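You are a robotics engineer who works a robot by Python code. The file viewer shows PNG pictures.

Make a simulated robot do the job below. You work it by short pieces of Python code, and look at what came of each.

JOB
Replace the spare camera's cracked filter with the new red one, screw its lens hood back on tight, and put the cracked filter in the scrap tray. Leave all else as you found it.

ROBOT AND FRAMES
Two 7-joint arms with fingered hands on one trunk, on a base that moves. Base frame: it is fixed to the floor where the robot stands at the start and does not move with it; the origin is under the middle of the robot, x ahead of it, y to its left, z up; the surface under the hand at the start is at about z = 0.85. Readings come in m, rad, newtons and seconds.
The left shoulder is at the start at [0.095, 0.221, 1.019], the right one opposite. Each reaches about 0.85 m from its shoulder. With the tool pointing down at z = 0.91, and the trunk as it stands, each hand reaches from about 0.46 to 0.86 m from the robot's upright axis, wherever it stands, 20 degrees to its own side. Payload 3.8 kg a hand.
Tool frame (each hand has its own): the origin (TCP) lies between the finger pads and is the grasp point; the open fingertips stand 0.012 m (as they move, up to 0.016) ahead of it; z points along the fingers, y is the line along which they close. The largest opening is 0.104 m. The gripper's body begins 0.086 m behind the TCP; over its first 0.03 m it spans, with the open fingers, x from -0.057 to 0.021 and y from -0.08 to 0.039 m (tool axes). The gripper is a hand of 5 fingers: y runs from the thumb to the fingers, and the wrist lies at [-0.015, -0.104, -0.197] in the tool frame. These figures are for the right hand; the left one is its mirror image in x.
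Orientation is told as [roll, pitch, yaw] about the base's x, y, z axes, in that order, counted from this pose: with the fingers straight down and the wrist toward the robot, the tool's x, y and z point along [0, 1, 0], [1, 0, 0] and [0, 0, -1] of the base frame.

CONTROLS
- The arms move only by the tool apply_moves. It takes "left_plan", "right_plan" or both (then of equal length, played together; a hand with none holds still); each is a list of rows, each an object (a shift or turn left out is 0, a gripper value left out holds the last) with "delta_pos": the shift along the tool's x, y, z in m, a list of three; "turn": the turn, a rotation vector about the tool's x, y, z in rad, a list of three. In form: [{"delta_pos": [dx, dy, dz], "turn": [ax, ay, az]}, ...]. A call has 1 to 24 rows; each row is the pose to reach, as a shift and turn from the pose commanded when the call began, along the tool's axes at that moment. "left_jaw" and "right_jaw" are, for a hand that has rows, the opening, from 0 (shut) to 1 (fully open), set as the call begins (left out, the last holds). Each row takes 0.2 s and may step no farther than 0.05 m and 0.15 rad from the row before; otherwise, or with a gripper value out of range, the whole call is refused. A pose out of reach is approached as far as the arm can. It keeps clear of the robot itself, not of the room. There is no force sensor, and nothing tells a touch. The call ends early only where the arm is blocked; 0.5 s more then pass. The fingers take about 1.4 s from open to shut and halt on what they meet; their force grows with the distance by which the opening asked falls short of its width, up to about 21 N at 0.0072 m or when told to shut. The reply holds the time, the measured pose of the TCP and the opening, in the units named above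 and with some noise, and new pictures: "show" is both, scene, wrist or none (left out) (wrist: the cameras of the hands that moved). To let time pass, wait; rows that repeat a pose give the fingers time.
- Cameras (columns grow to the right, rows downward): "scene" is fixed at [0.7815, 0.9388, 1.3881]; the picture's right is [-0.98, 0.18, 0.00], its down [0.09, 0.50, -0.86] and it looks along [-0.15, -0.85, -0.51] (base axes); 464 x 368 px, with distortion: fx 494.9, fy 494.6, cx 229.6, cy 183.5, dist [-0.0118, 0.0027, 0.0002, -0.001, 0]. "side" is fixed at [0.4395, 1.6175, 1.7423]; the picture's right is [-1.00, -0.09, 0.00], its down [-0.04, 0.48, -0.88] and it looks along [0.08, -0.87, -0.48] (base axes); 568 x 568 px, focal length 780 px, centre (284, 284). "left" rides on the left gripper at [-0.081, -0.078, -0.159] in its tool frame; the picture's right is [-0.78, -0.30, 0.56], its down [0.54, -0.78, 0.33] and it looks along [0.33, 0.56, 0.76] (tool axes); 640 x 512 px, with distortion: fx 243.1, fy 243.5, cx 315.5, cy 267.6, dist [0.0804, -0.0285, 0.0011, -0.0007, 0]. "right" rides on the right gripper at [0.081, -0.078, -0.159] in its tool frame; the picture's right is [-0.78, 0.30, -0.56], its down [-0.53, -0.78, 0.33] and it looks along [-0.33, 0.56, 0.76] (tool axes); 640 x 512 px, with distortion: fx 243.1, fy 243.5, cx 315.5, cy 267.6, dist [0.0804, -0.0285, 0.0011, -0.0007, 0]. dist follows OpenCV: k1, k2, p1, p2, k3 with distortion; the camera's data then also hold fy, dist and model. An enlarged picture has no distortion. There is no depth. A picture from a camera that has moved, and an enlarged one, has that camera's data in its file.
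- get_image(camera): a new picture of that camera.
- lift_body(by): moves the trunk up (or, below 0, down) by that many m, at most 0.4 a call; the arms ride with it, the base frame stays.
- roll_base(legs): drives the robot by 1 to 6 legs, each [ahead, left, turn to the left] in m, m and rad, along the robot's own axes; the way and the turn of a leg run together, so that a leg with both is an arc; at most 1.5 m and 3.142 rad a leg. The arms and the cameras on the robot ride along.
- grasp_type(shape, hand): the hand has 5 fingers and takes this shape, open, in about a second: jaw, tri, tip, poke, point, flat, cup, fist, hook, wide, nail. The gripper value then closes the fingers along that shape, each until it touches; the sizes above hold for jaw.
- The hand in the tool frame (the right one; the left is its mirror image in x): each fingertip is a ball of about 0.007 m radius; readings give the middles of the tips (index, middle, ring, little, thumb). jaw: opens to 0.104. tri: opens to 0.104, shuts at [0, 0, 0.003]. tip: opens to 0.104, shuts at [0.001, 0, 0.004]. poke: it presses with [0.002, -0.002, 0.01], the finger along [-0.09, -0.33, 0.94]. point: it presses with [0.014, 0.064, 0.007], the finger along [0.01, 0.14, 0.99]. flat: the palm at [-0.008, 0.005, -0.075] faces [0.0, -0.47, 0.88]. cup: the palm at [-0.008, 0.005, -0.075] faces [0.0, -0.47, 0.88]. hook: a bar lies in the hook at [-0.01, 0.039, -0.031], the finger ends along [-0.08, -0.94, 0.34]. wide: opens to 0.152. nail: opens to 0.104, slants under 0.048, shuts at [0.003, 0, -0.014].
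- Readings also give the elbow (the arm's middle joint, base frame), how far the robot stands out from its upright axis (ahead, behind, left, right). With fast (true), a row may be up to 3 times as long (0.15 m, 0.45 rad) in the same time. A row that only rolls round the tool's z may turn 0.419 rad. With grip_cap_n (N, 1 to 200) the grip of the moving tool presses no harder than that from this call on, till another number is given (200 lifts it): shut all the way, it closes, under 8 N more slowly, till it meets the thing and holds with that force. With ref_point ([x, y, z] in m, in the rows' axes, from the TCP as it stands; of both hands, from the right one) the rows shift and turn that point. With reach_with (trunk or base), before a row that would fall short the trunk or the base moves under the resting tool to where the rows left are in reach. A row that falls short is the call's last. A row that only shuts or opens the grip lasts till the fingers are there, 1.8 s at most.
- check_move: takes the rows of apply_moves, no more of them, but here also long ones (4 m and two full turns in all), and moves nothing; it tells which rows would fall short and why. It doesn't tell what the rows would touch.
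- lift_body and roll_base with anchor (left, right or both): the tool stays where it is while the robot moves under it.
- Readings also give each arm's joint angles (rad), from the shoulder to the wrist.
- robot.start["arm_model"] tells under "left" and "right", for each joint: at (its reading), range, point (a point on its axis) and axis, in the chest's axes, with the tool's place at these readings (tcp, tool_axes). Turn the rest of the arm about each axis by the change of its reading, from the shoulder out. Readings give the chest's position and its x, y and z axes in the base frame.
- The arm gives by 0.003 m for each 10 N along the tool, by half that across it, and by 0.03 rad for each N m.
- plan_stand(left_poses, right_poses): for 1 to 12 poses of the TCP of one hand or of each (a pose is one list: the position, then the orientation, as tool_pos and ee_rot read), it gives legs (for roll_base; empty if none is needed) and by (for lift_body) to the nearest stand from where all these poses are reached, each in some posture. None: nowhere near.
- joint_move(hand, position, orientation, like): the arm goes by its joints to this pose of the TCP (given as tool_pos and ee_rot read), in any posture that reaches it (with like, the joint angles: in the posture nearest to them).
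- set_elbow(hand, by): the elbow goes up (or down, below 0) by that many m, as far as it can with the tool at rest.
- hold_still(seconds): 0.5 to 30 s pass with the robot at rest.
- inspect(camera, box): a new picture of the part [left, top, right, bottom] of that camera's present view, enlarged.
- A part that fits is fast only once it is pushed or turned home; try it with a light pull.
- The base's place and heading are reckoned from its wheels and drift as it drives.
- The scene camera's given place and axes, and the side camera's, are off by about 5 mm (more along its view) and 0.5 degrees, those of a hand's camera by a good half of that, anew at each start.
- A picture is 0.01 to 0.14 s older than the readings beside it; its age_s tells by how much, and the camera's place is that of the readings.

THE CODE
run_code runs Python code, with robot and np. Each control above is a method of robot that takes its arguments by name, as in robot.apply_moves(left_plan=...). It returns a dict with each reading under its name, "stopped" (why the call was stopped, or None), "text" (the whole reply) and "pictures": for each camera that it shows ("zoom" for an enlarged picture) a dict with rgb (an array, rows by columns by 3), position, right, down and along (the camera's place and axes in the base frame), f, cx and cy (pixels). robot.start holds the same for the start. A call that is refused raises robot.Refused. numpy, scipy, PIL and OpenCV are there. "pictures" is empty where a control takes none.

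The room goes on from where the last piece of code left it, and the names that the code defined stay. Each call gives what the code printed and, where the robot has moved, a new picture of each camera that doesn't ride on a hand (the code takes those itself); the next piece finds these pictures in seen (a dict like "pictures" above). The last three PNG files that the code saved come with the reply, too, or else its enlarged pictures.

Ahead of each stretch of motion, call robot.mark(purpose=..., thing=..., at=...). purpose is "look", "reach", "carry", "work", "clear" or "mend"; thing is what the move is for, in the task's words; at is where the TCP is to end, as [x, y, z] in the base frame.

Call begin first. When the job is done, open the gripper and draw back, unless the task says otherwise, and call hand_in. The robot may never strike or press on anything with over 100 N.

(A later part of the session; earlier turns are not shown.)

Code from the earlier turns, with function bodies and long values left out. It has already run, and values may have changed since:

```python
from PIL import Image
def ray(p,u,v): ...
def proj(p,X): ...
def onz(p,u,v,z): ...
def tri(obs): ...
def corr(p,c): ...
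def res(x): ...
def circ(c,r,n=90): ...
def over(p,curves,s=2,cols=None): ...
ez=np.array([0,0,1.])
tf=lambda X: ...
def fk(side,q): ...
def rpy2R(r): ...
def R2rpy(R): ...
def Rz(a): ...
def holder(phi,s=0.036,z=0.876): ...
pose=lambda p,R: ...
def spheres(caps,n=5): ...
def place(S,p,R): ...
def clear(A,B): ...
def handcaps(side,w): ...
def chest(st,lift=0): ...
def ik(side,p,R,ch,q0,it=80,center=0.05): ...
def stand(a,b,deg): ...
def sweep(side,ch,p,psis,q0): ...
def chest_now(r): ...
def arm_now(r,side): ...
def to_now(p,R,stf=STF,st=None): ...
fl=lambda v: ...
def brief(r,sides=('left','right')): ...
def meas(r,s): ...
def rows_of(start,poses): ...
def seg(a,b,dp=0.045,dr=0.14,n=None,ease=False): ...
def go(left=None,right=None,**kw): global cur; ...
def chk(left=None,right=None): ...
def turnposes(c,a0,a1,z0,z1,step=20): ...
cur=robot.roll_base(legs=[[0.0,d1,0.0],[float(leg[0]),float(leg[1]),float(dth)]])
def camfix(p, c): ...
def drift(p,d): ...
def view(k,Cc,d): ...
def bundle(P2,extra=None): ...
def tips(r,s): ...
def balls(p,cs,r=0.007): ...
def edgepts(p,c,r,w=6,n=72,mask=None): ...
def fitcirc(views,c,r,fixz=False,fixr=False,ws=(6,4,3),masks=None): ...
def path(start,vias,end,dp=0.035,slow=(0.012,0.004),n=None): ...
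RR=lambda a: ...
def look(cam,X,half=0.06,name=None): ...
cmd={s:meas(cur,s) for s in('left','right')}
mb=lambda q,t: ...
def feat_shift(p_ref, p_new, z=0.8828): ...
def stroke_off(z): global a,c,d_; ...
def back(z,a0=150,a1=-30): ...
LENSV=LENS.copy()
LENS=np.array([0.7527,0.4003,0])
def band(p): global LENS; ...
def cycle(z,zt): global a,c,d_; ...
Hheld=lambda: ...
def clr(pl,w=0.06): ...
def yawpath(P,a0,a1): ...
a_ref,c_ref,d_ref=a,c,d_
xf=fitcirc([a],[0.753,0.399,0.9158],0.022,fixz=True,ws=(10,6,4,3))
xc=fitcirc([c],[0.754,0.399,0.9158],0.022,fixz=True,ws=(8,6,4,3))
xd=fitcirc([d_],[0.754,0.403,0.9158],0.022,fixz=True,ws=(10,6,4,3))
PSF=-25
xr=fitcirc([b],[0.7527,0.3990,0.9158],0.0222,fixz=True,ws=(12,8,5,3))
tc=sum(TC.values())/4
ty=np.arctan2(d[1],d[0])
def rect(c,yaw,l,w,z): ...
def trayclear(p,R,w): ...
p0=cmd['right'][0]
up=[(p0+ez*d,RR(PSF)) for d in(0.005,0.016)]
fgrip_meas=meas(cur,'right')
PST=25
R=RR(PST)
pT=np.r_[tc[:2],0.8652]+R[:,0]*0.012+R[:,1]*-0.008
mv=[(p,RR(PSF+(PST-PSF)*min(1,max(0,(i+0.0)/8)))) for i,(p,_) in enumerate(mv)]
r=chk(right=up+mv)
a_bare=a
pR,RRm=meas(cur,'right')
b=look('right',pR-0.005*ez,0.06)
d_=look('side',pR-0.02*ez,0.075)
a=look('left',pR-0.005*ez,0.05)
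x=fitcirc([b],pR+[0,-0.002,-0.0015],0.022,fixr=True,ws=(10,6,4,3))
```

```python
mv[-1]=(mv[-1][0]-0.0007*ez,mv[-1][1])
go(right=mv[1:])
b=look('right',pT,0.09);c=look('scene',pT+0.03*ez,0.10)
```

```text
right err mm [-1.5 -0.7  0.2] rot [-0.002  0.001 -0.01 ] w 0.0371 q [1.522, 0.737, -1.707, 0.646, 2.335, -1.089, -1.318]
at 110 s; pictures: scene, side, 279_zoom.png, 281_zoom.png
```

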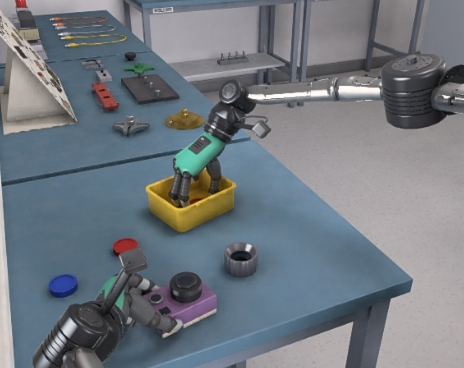

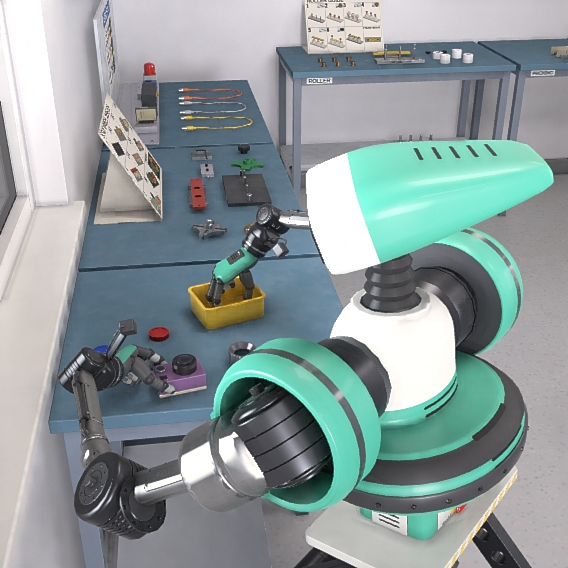

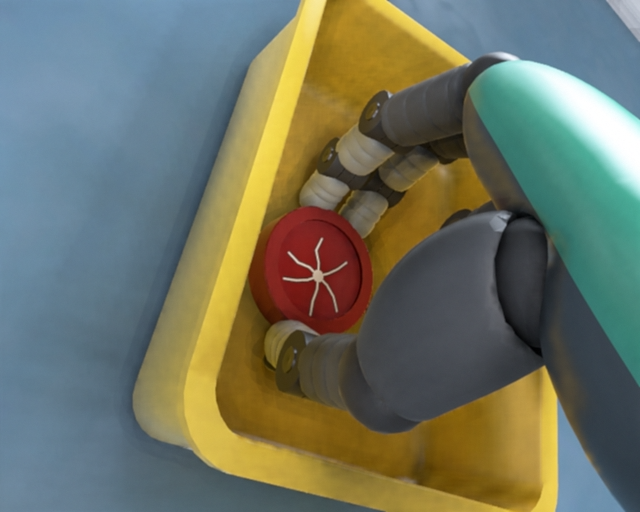

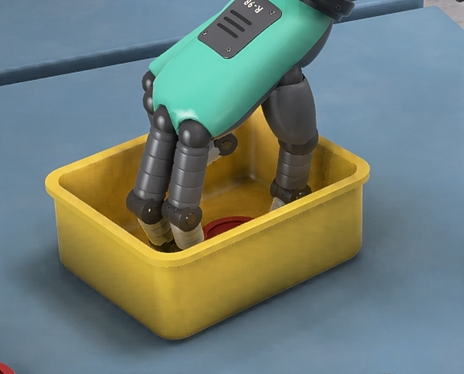

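```python
RED=np.array([0.8479,0.2340,0])
p0,R0_=cmd['right']
mv=path(cmd['right'],[p0+0.04*ez,p0+np.array([0.018,0.013,0.072]),np.r_[(p0[:2]+RED[:2])/2,0.945],RED+np.array([-0.02,-0.014,0.925])],(RED+0.885*ez,RR(-25)),dp=0.03,slow=(0.01,))
mv=[(p,RR(25-50*min(1,max(0,(i-1)/7)))) for i,(p,_) in enumerate(mv)]
print(clr(mv,0.06),[float(trayclear(p,R_,0.062)) for p,R_ in mv],trayclear(RED+0.86*ez,RR(-25),0.062));print(np.array([p for p,R_ in mv]))
r=chk(right=mv+[(RED+0.86*ez,RR(-25))])
if r['text'].startswith('every'):
    robot.mark(purpose='clear',thing='cracked filter',at=fl(mv[1][0]))
    go(right=[cmd['right']]*2+mv[:2],right_jaw=0.58)
    robot.mark(purpose='reach',thing='new red filter',at=fl(RED+0.86*ez))
    go(right=mv[2:])
    b=look('right',RED+0.857*ez,0.06);a=look('left',RED+0.862*ez,0.06);c=look('scene',np.r_[tc[:2],0.88],0.1)
    x=fitcirc([b],RED+0.8594*ez,0.022,fixr=True,ws=(12,8,5,3));x2=fitcirc([b],RED+0.8594*ez,0.022,fixz=True,ws=(12,8,5,3));x3=fitcirc([a,b],x[:3],0.022,ws=(8,5,3))
    for n,p in(('oa',a),('ob',b)):Image.fromarray(over(p,[circ(x[:3],x[3])],1)).save(n+'.png')
    Image.fromarray(c['rgb']).save('oc.png')
```

```text
[210, 212, 205, 190, 175, 161, 149, 124, 108, 103] [12.6, 21.9, 24.6, 29.0, 33.2, 28.5, 30.8, 46.6, 58.8, 57.7] 52.4
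[[0.7053 0.1287 0.8927]
 [0.7094 0.1317 0.9198]
 [0.7263 0.1439 0.9376]
 [0.7485 0.1604 0.9428]
 [0.771  0.1772 0.9449]
 [0.7933 0.194  0.9425]
 [0.8147 0.2102 0.9339]
 [0.8336 0.2241 0.9187]
 [0.8451 0.2321 0.8944]
 [0.8479 0.234  0.885 ]]
every row is in reach
right fingertips at the last pose, as now bent (base frame): [[0.874, 0.231, 0.856], [0.866, 0.215, 0.856], [0.832, 0.213, 0.925], [0.827, 0.202, 0.93], [0.822, 0.246, 0.857]]
right err mm [-1.4 -1.8  2.6] rot [-0.003  0.003 -0.01 ] w 0.0596 q [1.621, 0.773, -1.716, 0.721, 2.288, -1.138, -1.223]
right err mm [-0.6 -0.4  2.4] rot [0.003 0.002 0.   ] w 0.0601 q [1.808, 0.48, -2.169, 1.052, 1.607, -0.59, 0.571]
circle [0.8475 0.2349 0.8639 0.022 ] n 72 med mm 0.04
circle [0.8485 0.2323 0.8594 0.0225] n 72 med mm 0.04
circle [0.8485 0.2318 0.8584 0.0226] n 142 med mm 0.09
at 115 s; pictures: scene, side, oa.png, ob.png, oc.png
```

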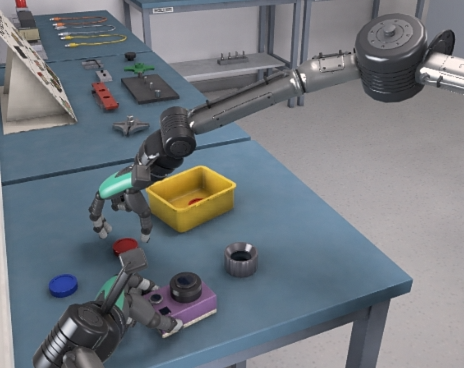

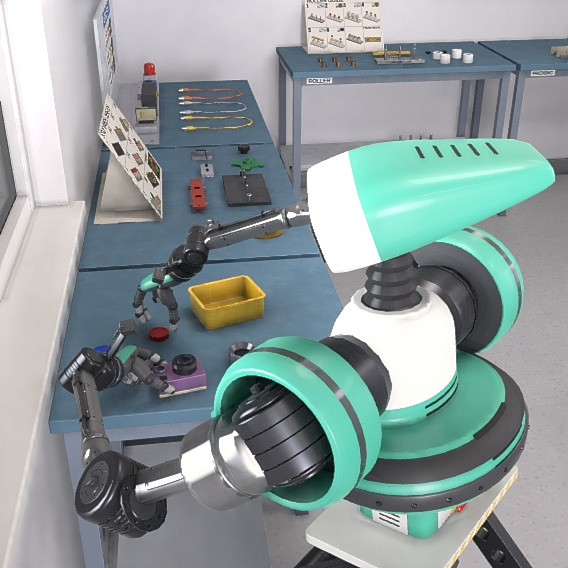

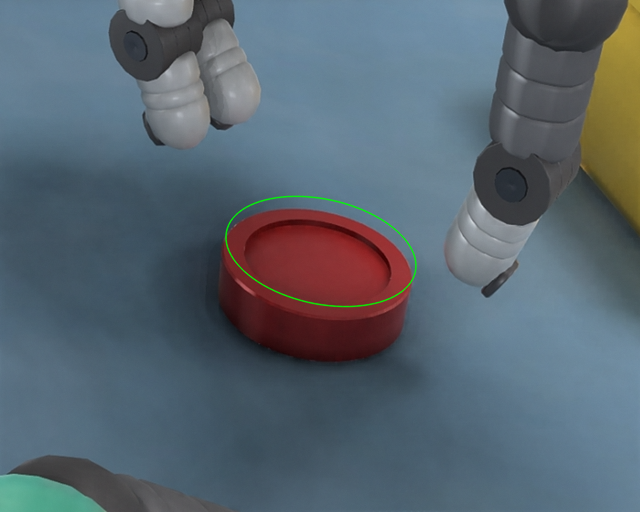

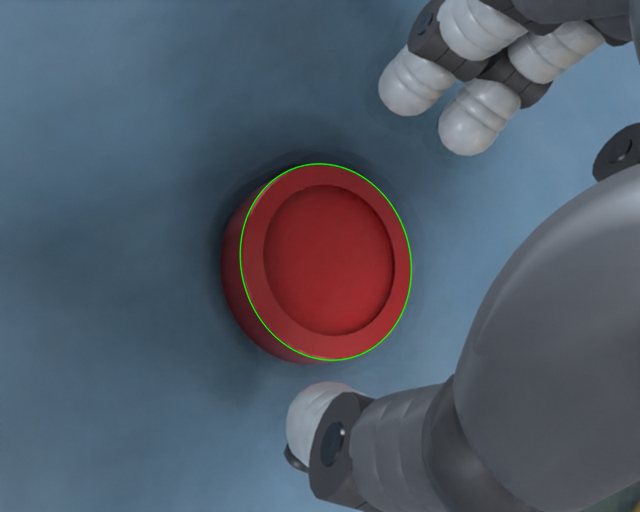

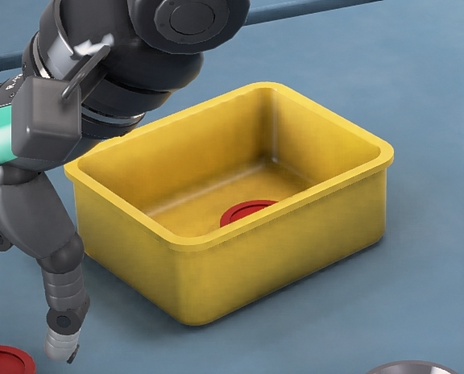

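```python
def avg_meas(side,n=6,cam='right'):
    # the hand camera's pose gives free extra readings of the tool
    off=np.array([0.081,-0.078,-0.159])*([1,1,1] if side=='right' else [-1,1,1])
    P=[];
    for _ in range(n):
        r=robot.get_image(camera=side);P.append(r['pictures'][side]['position'])
    return np.array(P),r
P_,r=avg_meas('right');print(P_,r['text'][:300]);print(cur['trunk travel left (down, up)'],cur['left_tool_pos'])
pm,Rm=meas(cur,'right');cmd['right']=(cmd['right'][0]+np.array([-0.0005,-0.0004,0.002]),cmd['right'][1])
RED=np.array([0.8488,0.2341,0]);pr=(RED+0.8597*ez,RR(-25))
go(right=[(RED+z*ez,RR(-25)) for z in(0.872,0.863,0.8597)])
b=look('right',RED+0.857*ez,0.06);a=look('left',RED+0.857*ez,0.06);d_=look('side',RED+0.86*ez,0.075)
```

```text
[[0.8108 0.3387 1.0458]
 [0.8108 0.3387 1.0458]
 [0.8108 0.3387 1.0458]
 [0.8108 0.3387 1.0458]
 [0.8108 0.3387 1.0458]
 [0.8108 0.3387 1.0458]] taken
[-0.255, 0.201] [0.7898, 0.4151, 0.8723]
right err mm [ 0.  -1.9  1.5] rot [ 0.004 -0.001 -0.01 ] w 0.0595 q [1.747, 0.456, -2.164, 0.998, 1.588, -0.555, 0.583]
at 116 s; pictures: scene, side, 301_zoom.png, 303_zoom.png, 305_zoom.png
```

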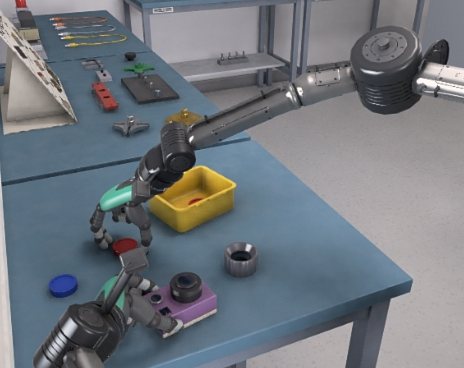

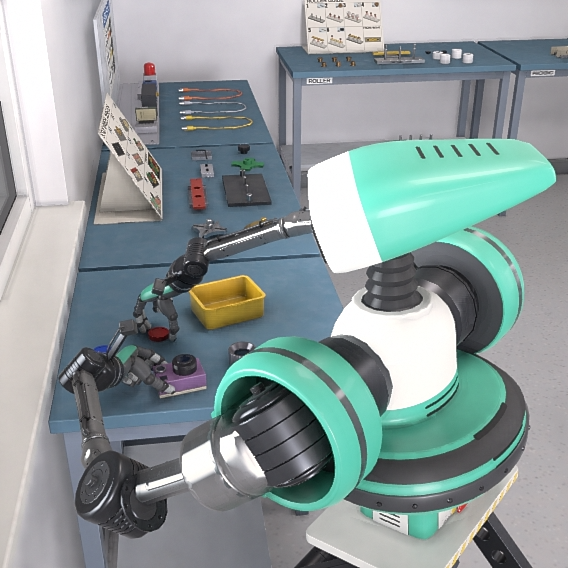

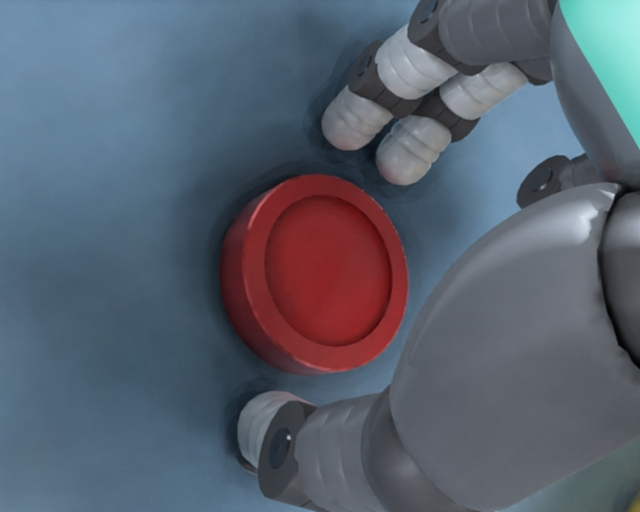

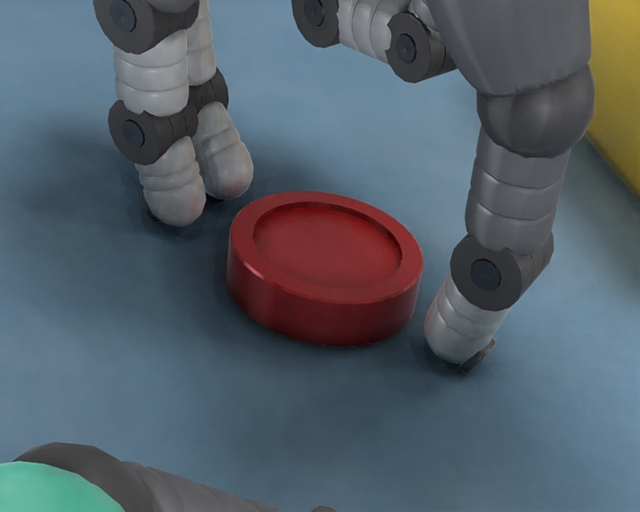

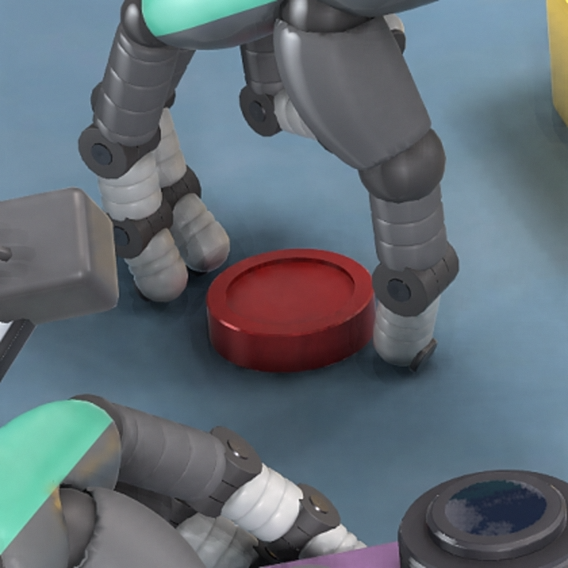

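```python
go(right=[(cmd['right'][0]+np.array([0.0003,0.001,0.0]),RR(-25))],right_jaw=0.0,grip_cap_n=10)
print(cur['right_fingertips'])
p0=cmd['right'][0]
ph=(LENS+0.932*ez,RR(-25))
mv=[(p0+ez*0.003,RR(-25))]+path((p0+ez*0.003,RR(-25)),[p0+0.025*ez,np.array([0.80,0.275,0.935]),np.array([0.762,0.345,0.955]),LENS+np.array([0,-0.008,0.946])],ph,dp=0.026,slow=(0.008,))
print(clr(mv,0.046));print(np.array([p for p,R_ in mv]))
r=chk(right=mv)
b=look('right',RED+0.857*ez,0.06)
```

```text
right err mm [ 0.1 -0.6  2.1] rot [ 0.004 -0.001 -0.01 ] w 0.0503 q [1.751, 0.456, -2.166, 1.004, 1.583, -0.557, 0.59]
[[0.009, 0.0313, 0.0044], [-0.009, 0.0296, 0.0041], [-0.0252, -0.0061, -0.0563], [-0.0359, -0.0077, -0.062], [-0.0001, -0.0338, 0.0031]]
[86, 103, 102, 95, 90, 81, 68, 58, 48, 43, 37, 34]
[[0.8491 0.2351 0.8627]
 [0.8489 0.2352 0.8874]
 [0.8376 0.2431 0.9073]
 [0.8212 0.2554 0.921 ]
 [0.8046 0.27   0.932 ]
 [0.7902 0.2878 0.9414]
 [0.7778 0.3079 0.9488]
 [0.7674 0.3297 0.9538]
 [0.7598 0.3531 0.9547]
 [0.7545 0.377  0.9512]
 [0.7527 0.3973 0.9394]
 [0.7527 0.4003 0.932 ]]
every row is in reach
right fingertips at the last pose, as now bent (base frame): [[0.786, 0.396, 0.926], [0.777, 0.38, 0.926], [0.737, 0.381, 0.986], [0.731, 0.372, 0.992], [0.723, 0.415, 0.927]]
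at 117 s; pictures: scene, side, 310_zoom.png
```

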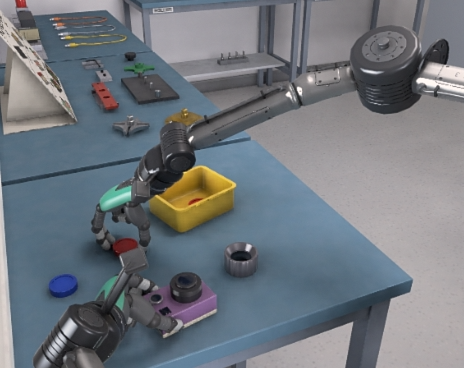

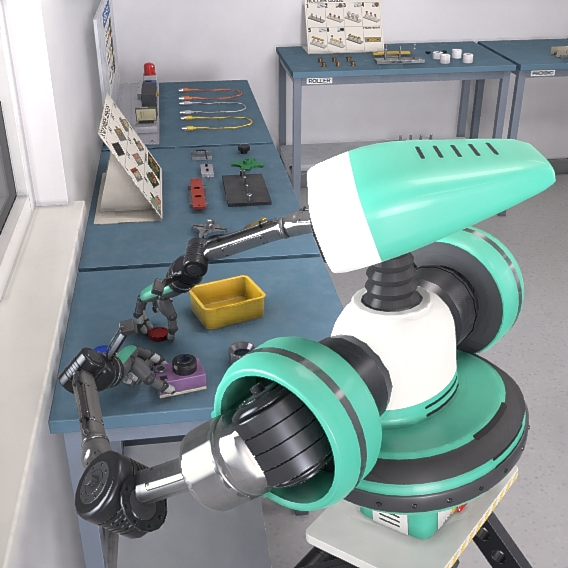

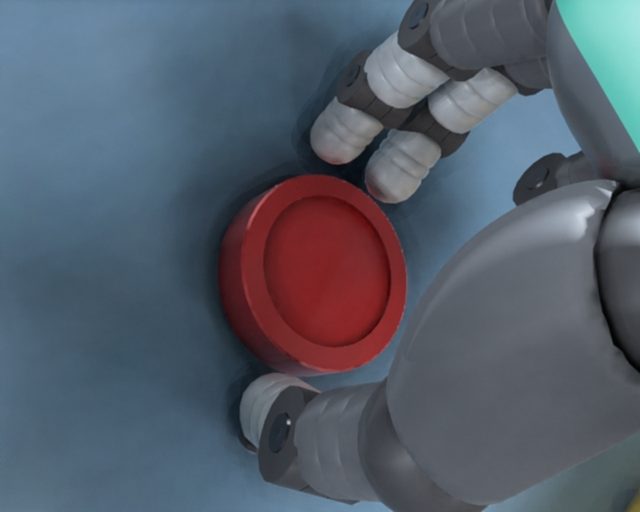

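```python
b=look('right',RED+0.857*ez,0.06);a=look('left',RED+0.857*ez,0.05);d_=look('side',RED+0.86*ez,0.075)
```

```text
at 117 s; pictures: 313_zoom.png, 315_zoom.png, 317_zoom.png
```

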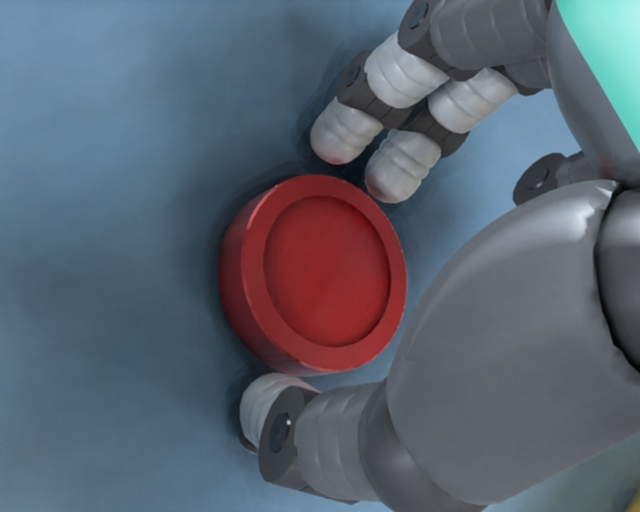

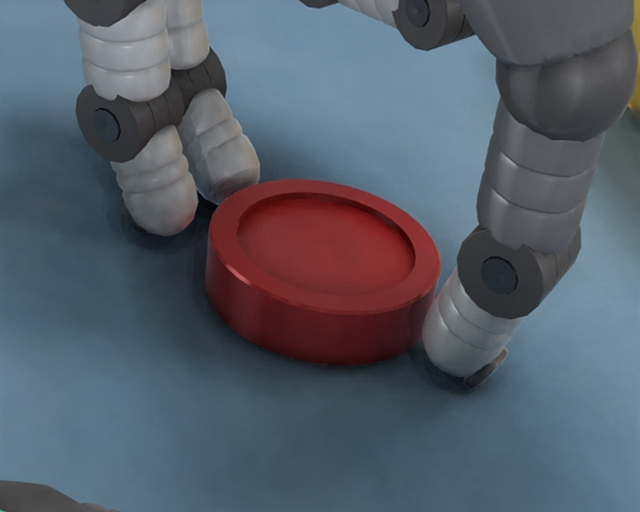

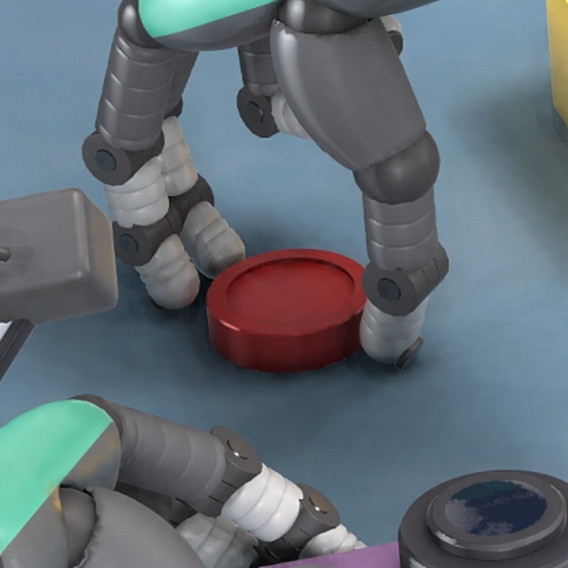

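```python
go(right=[(cmd['right'][0]+np.array([0,0,0.0028]),RR(-25))]*3,right_jaw=0.0,grip_cap_n=10)
print(cur['right_tool_pos'],cur['right_fingertips'])
b=look('right',RED+0.857*ez,0.06);a=look('left',RED+0.857*ez,0.05);d_=look('side',RED+0.86*ez,0.075)
```

```text
right err mm [-0.3  0.5 -0.8] rot [ 0.004  0.003 -0.01 ] w 0.0384 q [1.754, 0.457, -2.166, 1.009, 1.581, -0.56, 0.592]
[0.8488, 0.2356, 0.8617] [[0.0093, 0.0251, 0.0042], [-0.0086, 0.0241, 0.003], [-0.0252, -0.0066, -0.0586], [-0.0357, -0.0079, -0.0639], [-0.0003, -0.0285, 0.0035]]
at 118 s; pictures: scene, side, 320_zoom.png, 322_zoom.png, 324_zoom.png
```

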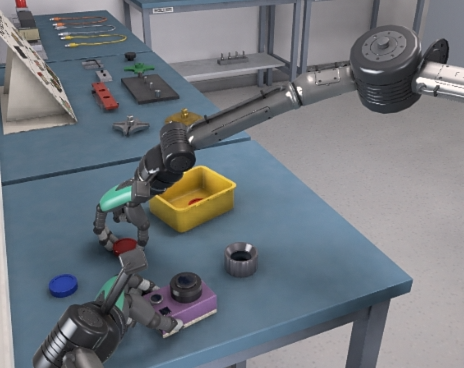

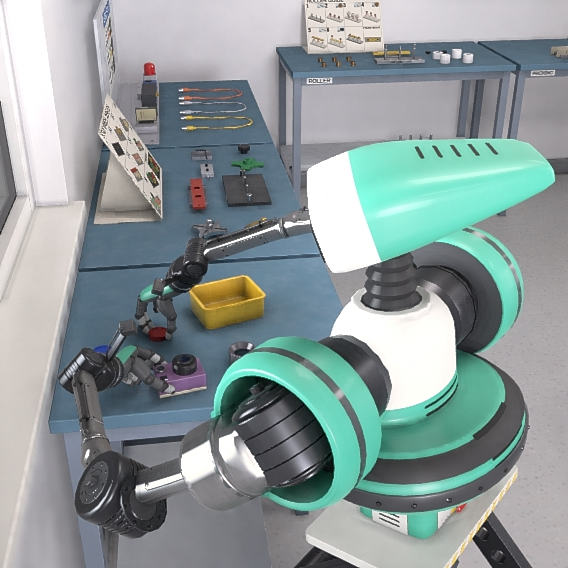

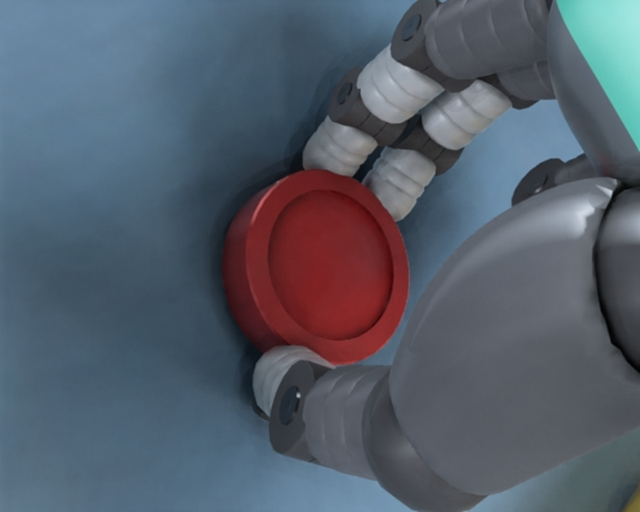

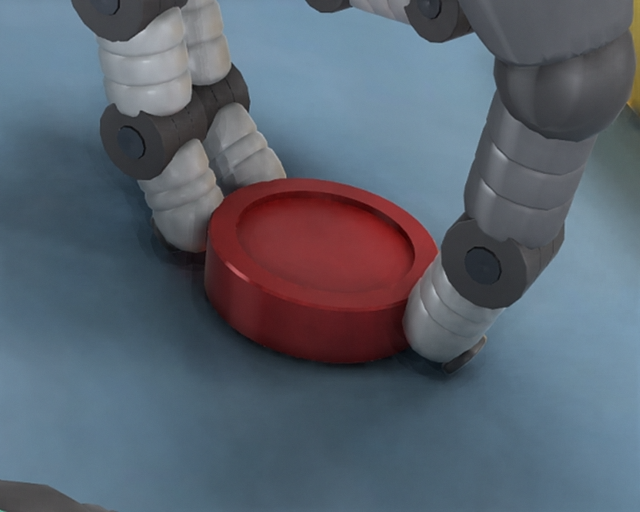

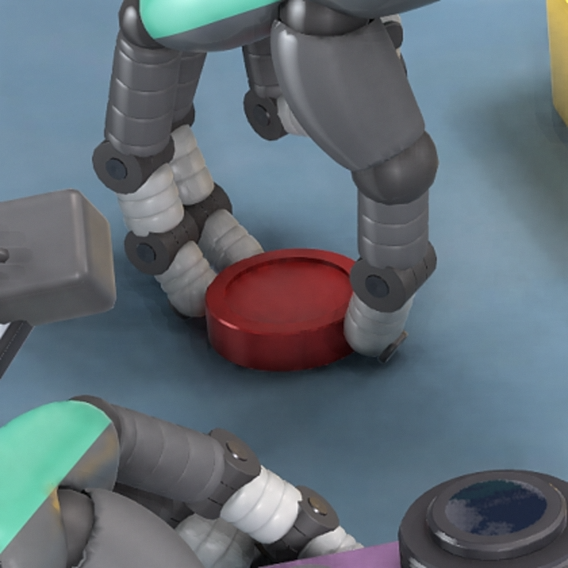

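```python
robot.mark(purpose='carry',thing='new red filter',at=fl(LENS+0.917*ez))
mv[0]=(cmd['right'][0]+0.006*ez,RR(-25))
mv[-1]=(LENS+0.929*ez,RR(-25))
go(right=mv)
print(cur['right_tool_pos'],cur['right_fingertips'],cur['left_tool_pos'])
def measure_filter(zt):
    global a,b,c,d_
    a=look('left',LENSV+0.91*ez,0.05);b=look('right',LENSV+0.915*ez,0.055);c=look('scene',LENSV+0.91*ez,0.065);d_=look('side',LENSV+0.91*ez,0.075)
    out=[]
    for p,x0 in((a,xf),(b,xr),(c,xc),(d_,xd)):
        x=fitcirc([p],[x0[0],x0[1],zt],x0[3],fixz=True,fixr=True,ws=(12,8,5,3));out.append(x);print('   minus seated reference, mm',np.round((x[:2]-x0[:2])*1000,1))
    return out
xs=measure_filter(cur['right_tool_pos'][2]-0.0008)
for n,p,x in zip(('oa','ob','oc'),(a,b,c),xs):Image.fromarray(over(p,[circ(x[:3],x[3]),circ(x[:3]-[0,0,0.011],x[3])],2)).save(n+'.png')
```

```text
right err mm [ 1.8  1.  -1.3] rot [ 0.004  0.003 -0.01 ] w 0.037 q [2.072, 0.686, -2.171, 1.927, 1.052, -0.897, 1.374]
[0.7545, 0.4013, 0.9277] [[0.0083, 0.0236, 0.0037], [-0.0086, 0.0241, 0.003], [-0.0254, -0.0055, -0.0656], [-0.0369, -0.0053, -0.0692], [-0.0003, -0.0285, 0.0035]] [0.7898, 0.415, 0.8721]
circle [0.7523 0.4023 0.9269 0.0225] n 60 med mm 0.13
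   minus seated reference, mm [-0.5  2.2]
circle [0.7519 0.4007 0.9269 0.022 ] n 65 med mm 0.07
   minus seated reference, mm [-0.8  1.9]
circle [0.7534 0.4019 0.9269 0.0218] n 69 med mm 0.29
   minus seated reference, mm [-1.   1.9]
circle [0.7533 0.4017 0.9269 0.022 ] n 61 med mm 0.4
   minus seated reference, mm [-0.9  1.7]
at 121 s; pictures: scene, side, oa.png, ob.png, oc.png
```

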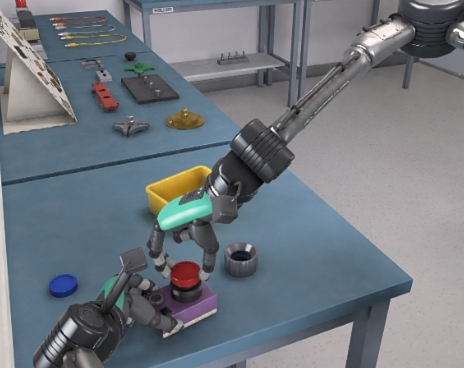

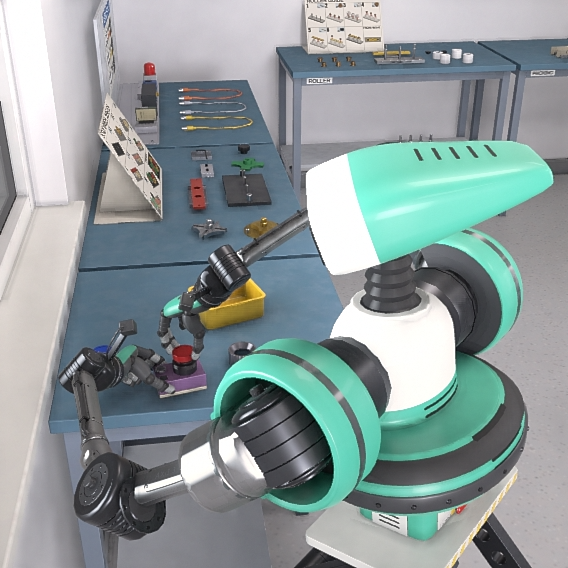

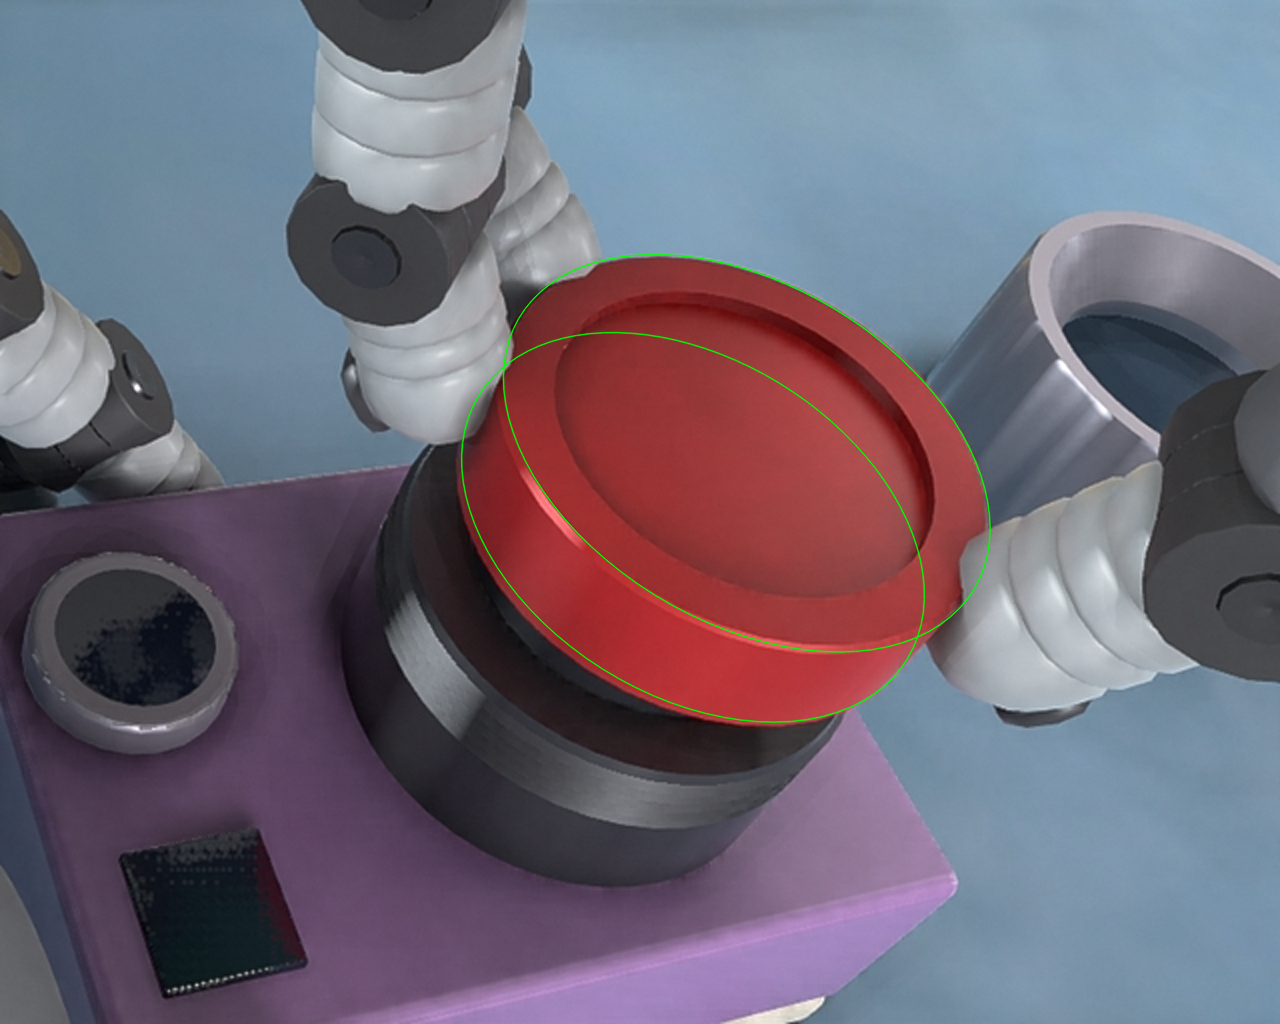

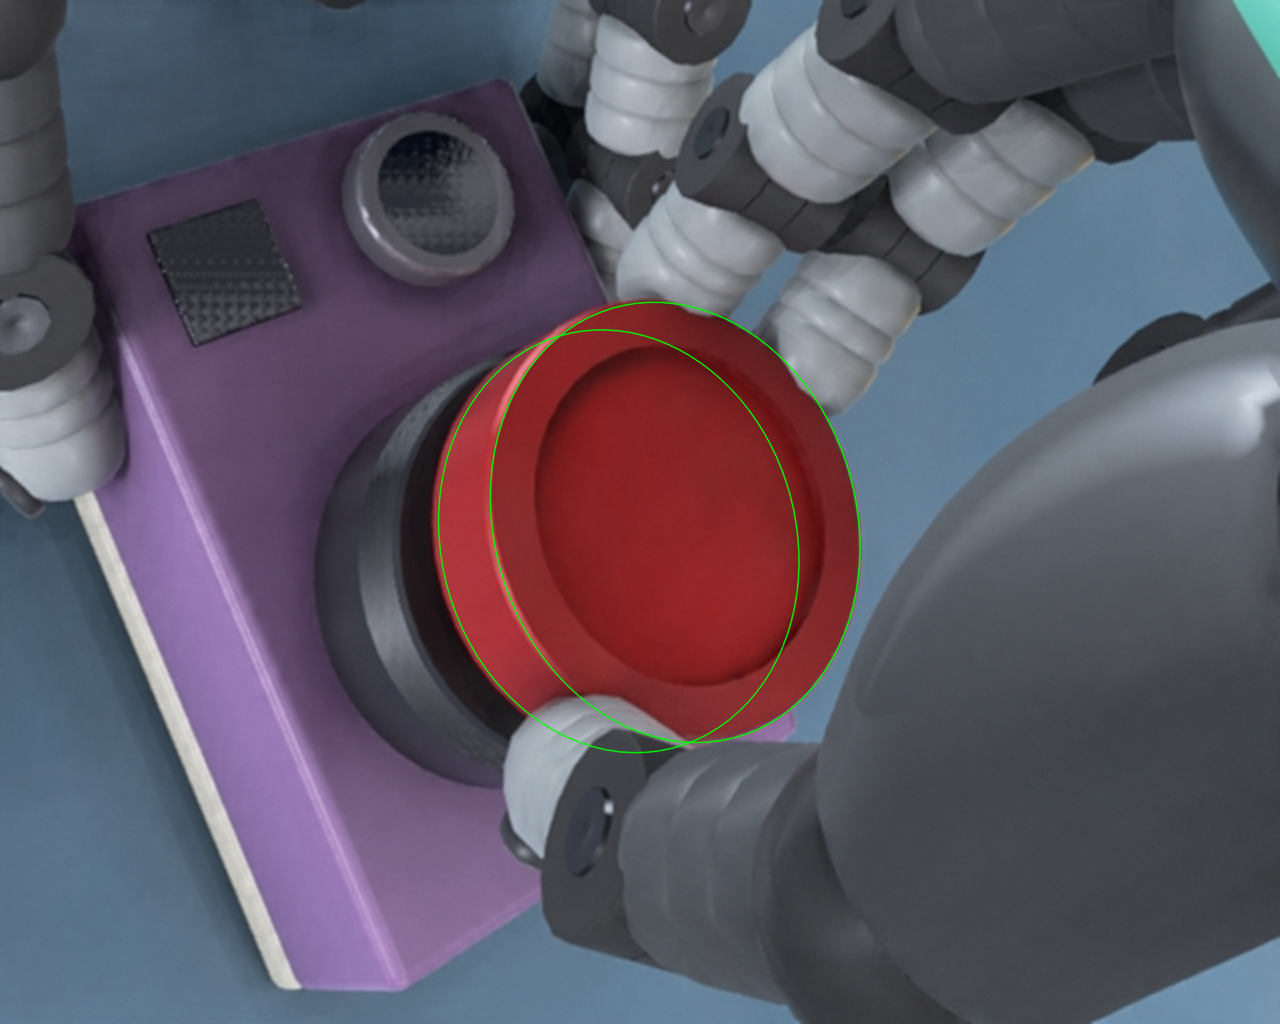

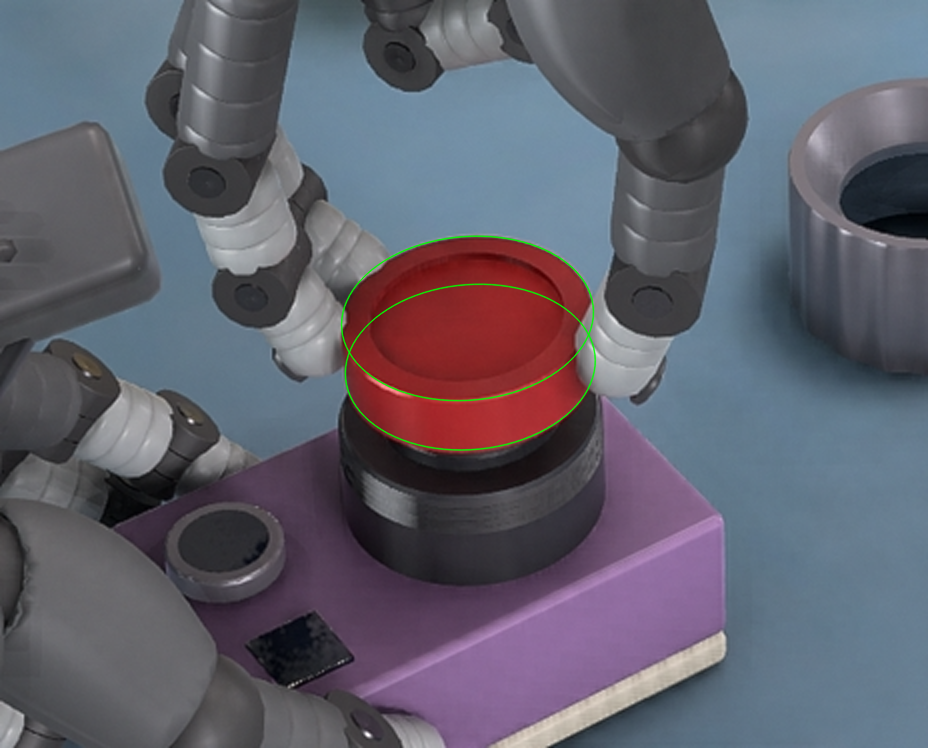

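```python
xb1=fitcirc([a_bare],[xf[0],xf[1],0.9048],0.0236,fixz=True,ws=(8,5,3))
xb2=fitcirc([a_bare],[xf[0],xf[1],0.9088],0.0158,fixz=True,ws=(8,5,3))
Image.fromarray(over(a_bare,[circ(xb1[:3],xb1[3]),circ(xb2[:3],xb2[3])],2)).save('bare.png')
print('body corner then/now',onz(a_ref,508,417,0.8828),onz(a,478,442,0.8828),onz(c_ref,393,250,0.8828),onz(c,360.5,258,0.8828))
p0=cmd['right'][0]
go(right=[(p0+np.array([0.0008,-0.0019,-0.003]),RR(-25)),(p0+np.array([0.0008,-0.0019,-0.0055]),RR(-25))])
print(cur['right_tool_pos'])
xs=measure_filter(cur['right_tool_pos'][2]-0.0008)
for n,p,x in zip(('oa','ob'),(a,b),xs):Image.fromarray(over(p,[circ(x[:3],x[3]),circ(x[:3]-[0,0,0.011],x[3])],2)).save(n+'.png')
```

```text
circle [0.7534 0.4006 0.9048 0.0233] n 63 med mm 0.08
circle [0.7537 0.401  0.9088 0.0164] n 72 med mm 0.13
body corner then/now [0.7085 0.4131 0.8828] [0.7093 0.4141 0.8828] [0.711  0.4115 0.8828] [0.7107 0.4116 0.8828]
right err mm [ 0.4  2.  -1.7] rot [ 0.004  0.003 -0.01 ] w 0.037 q [2.059, 0.686, -2.175, 1.922, 1.04, -0.89, 1.377]
[0.7539, 0.4004, 0.9218]
circle [0.7521 0.3999 0.921  0.0225] n 62 med mm 0.17
   minus seated reference, mm [-0.8 -0.2]
circle [0.7533 0.3975 0.921  0.022 ] n 67 med mm 0.21
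   minus seated reference, mm [ 0.6 -1.2]
circle [0.7535 0.3993 0.921  0.0218] n 68 med mm 0.33
   minus seated reference, mm [-0.8 -0.8]
circle [0.7537 0.3989 0.921  0.022 ] n 62 med mm 0.37
   minus seated reference, mm [-0.5 -1.1]
at 121 s; pictures: scene, side, bare.png, oa.png, ob.png
```

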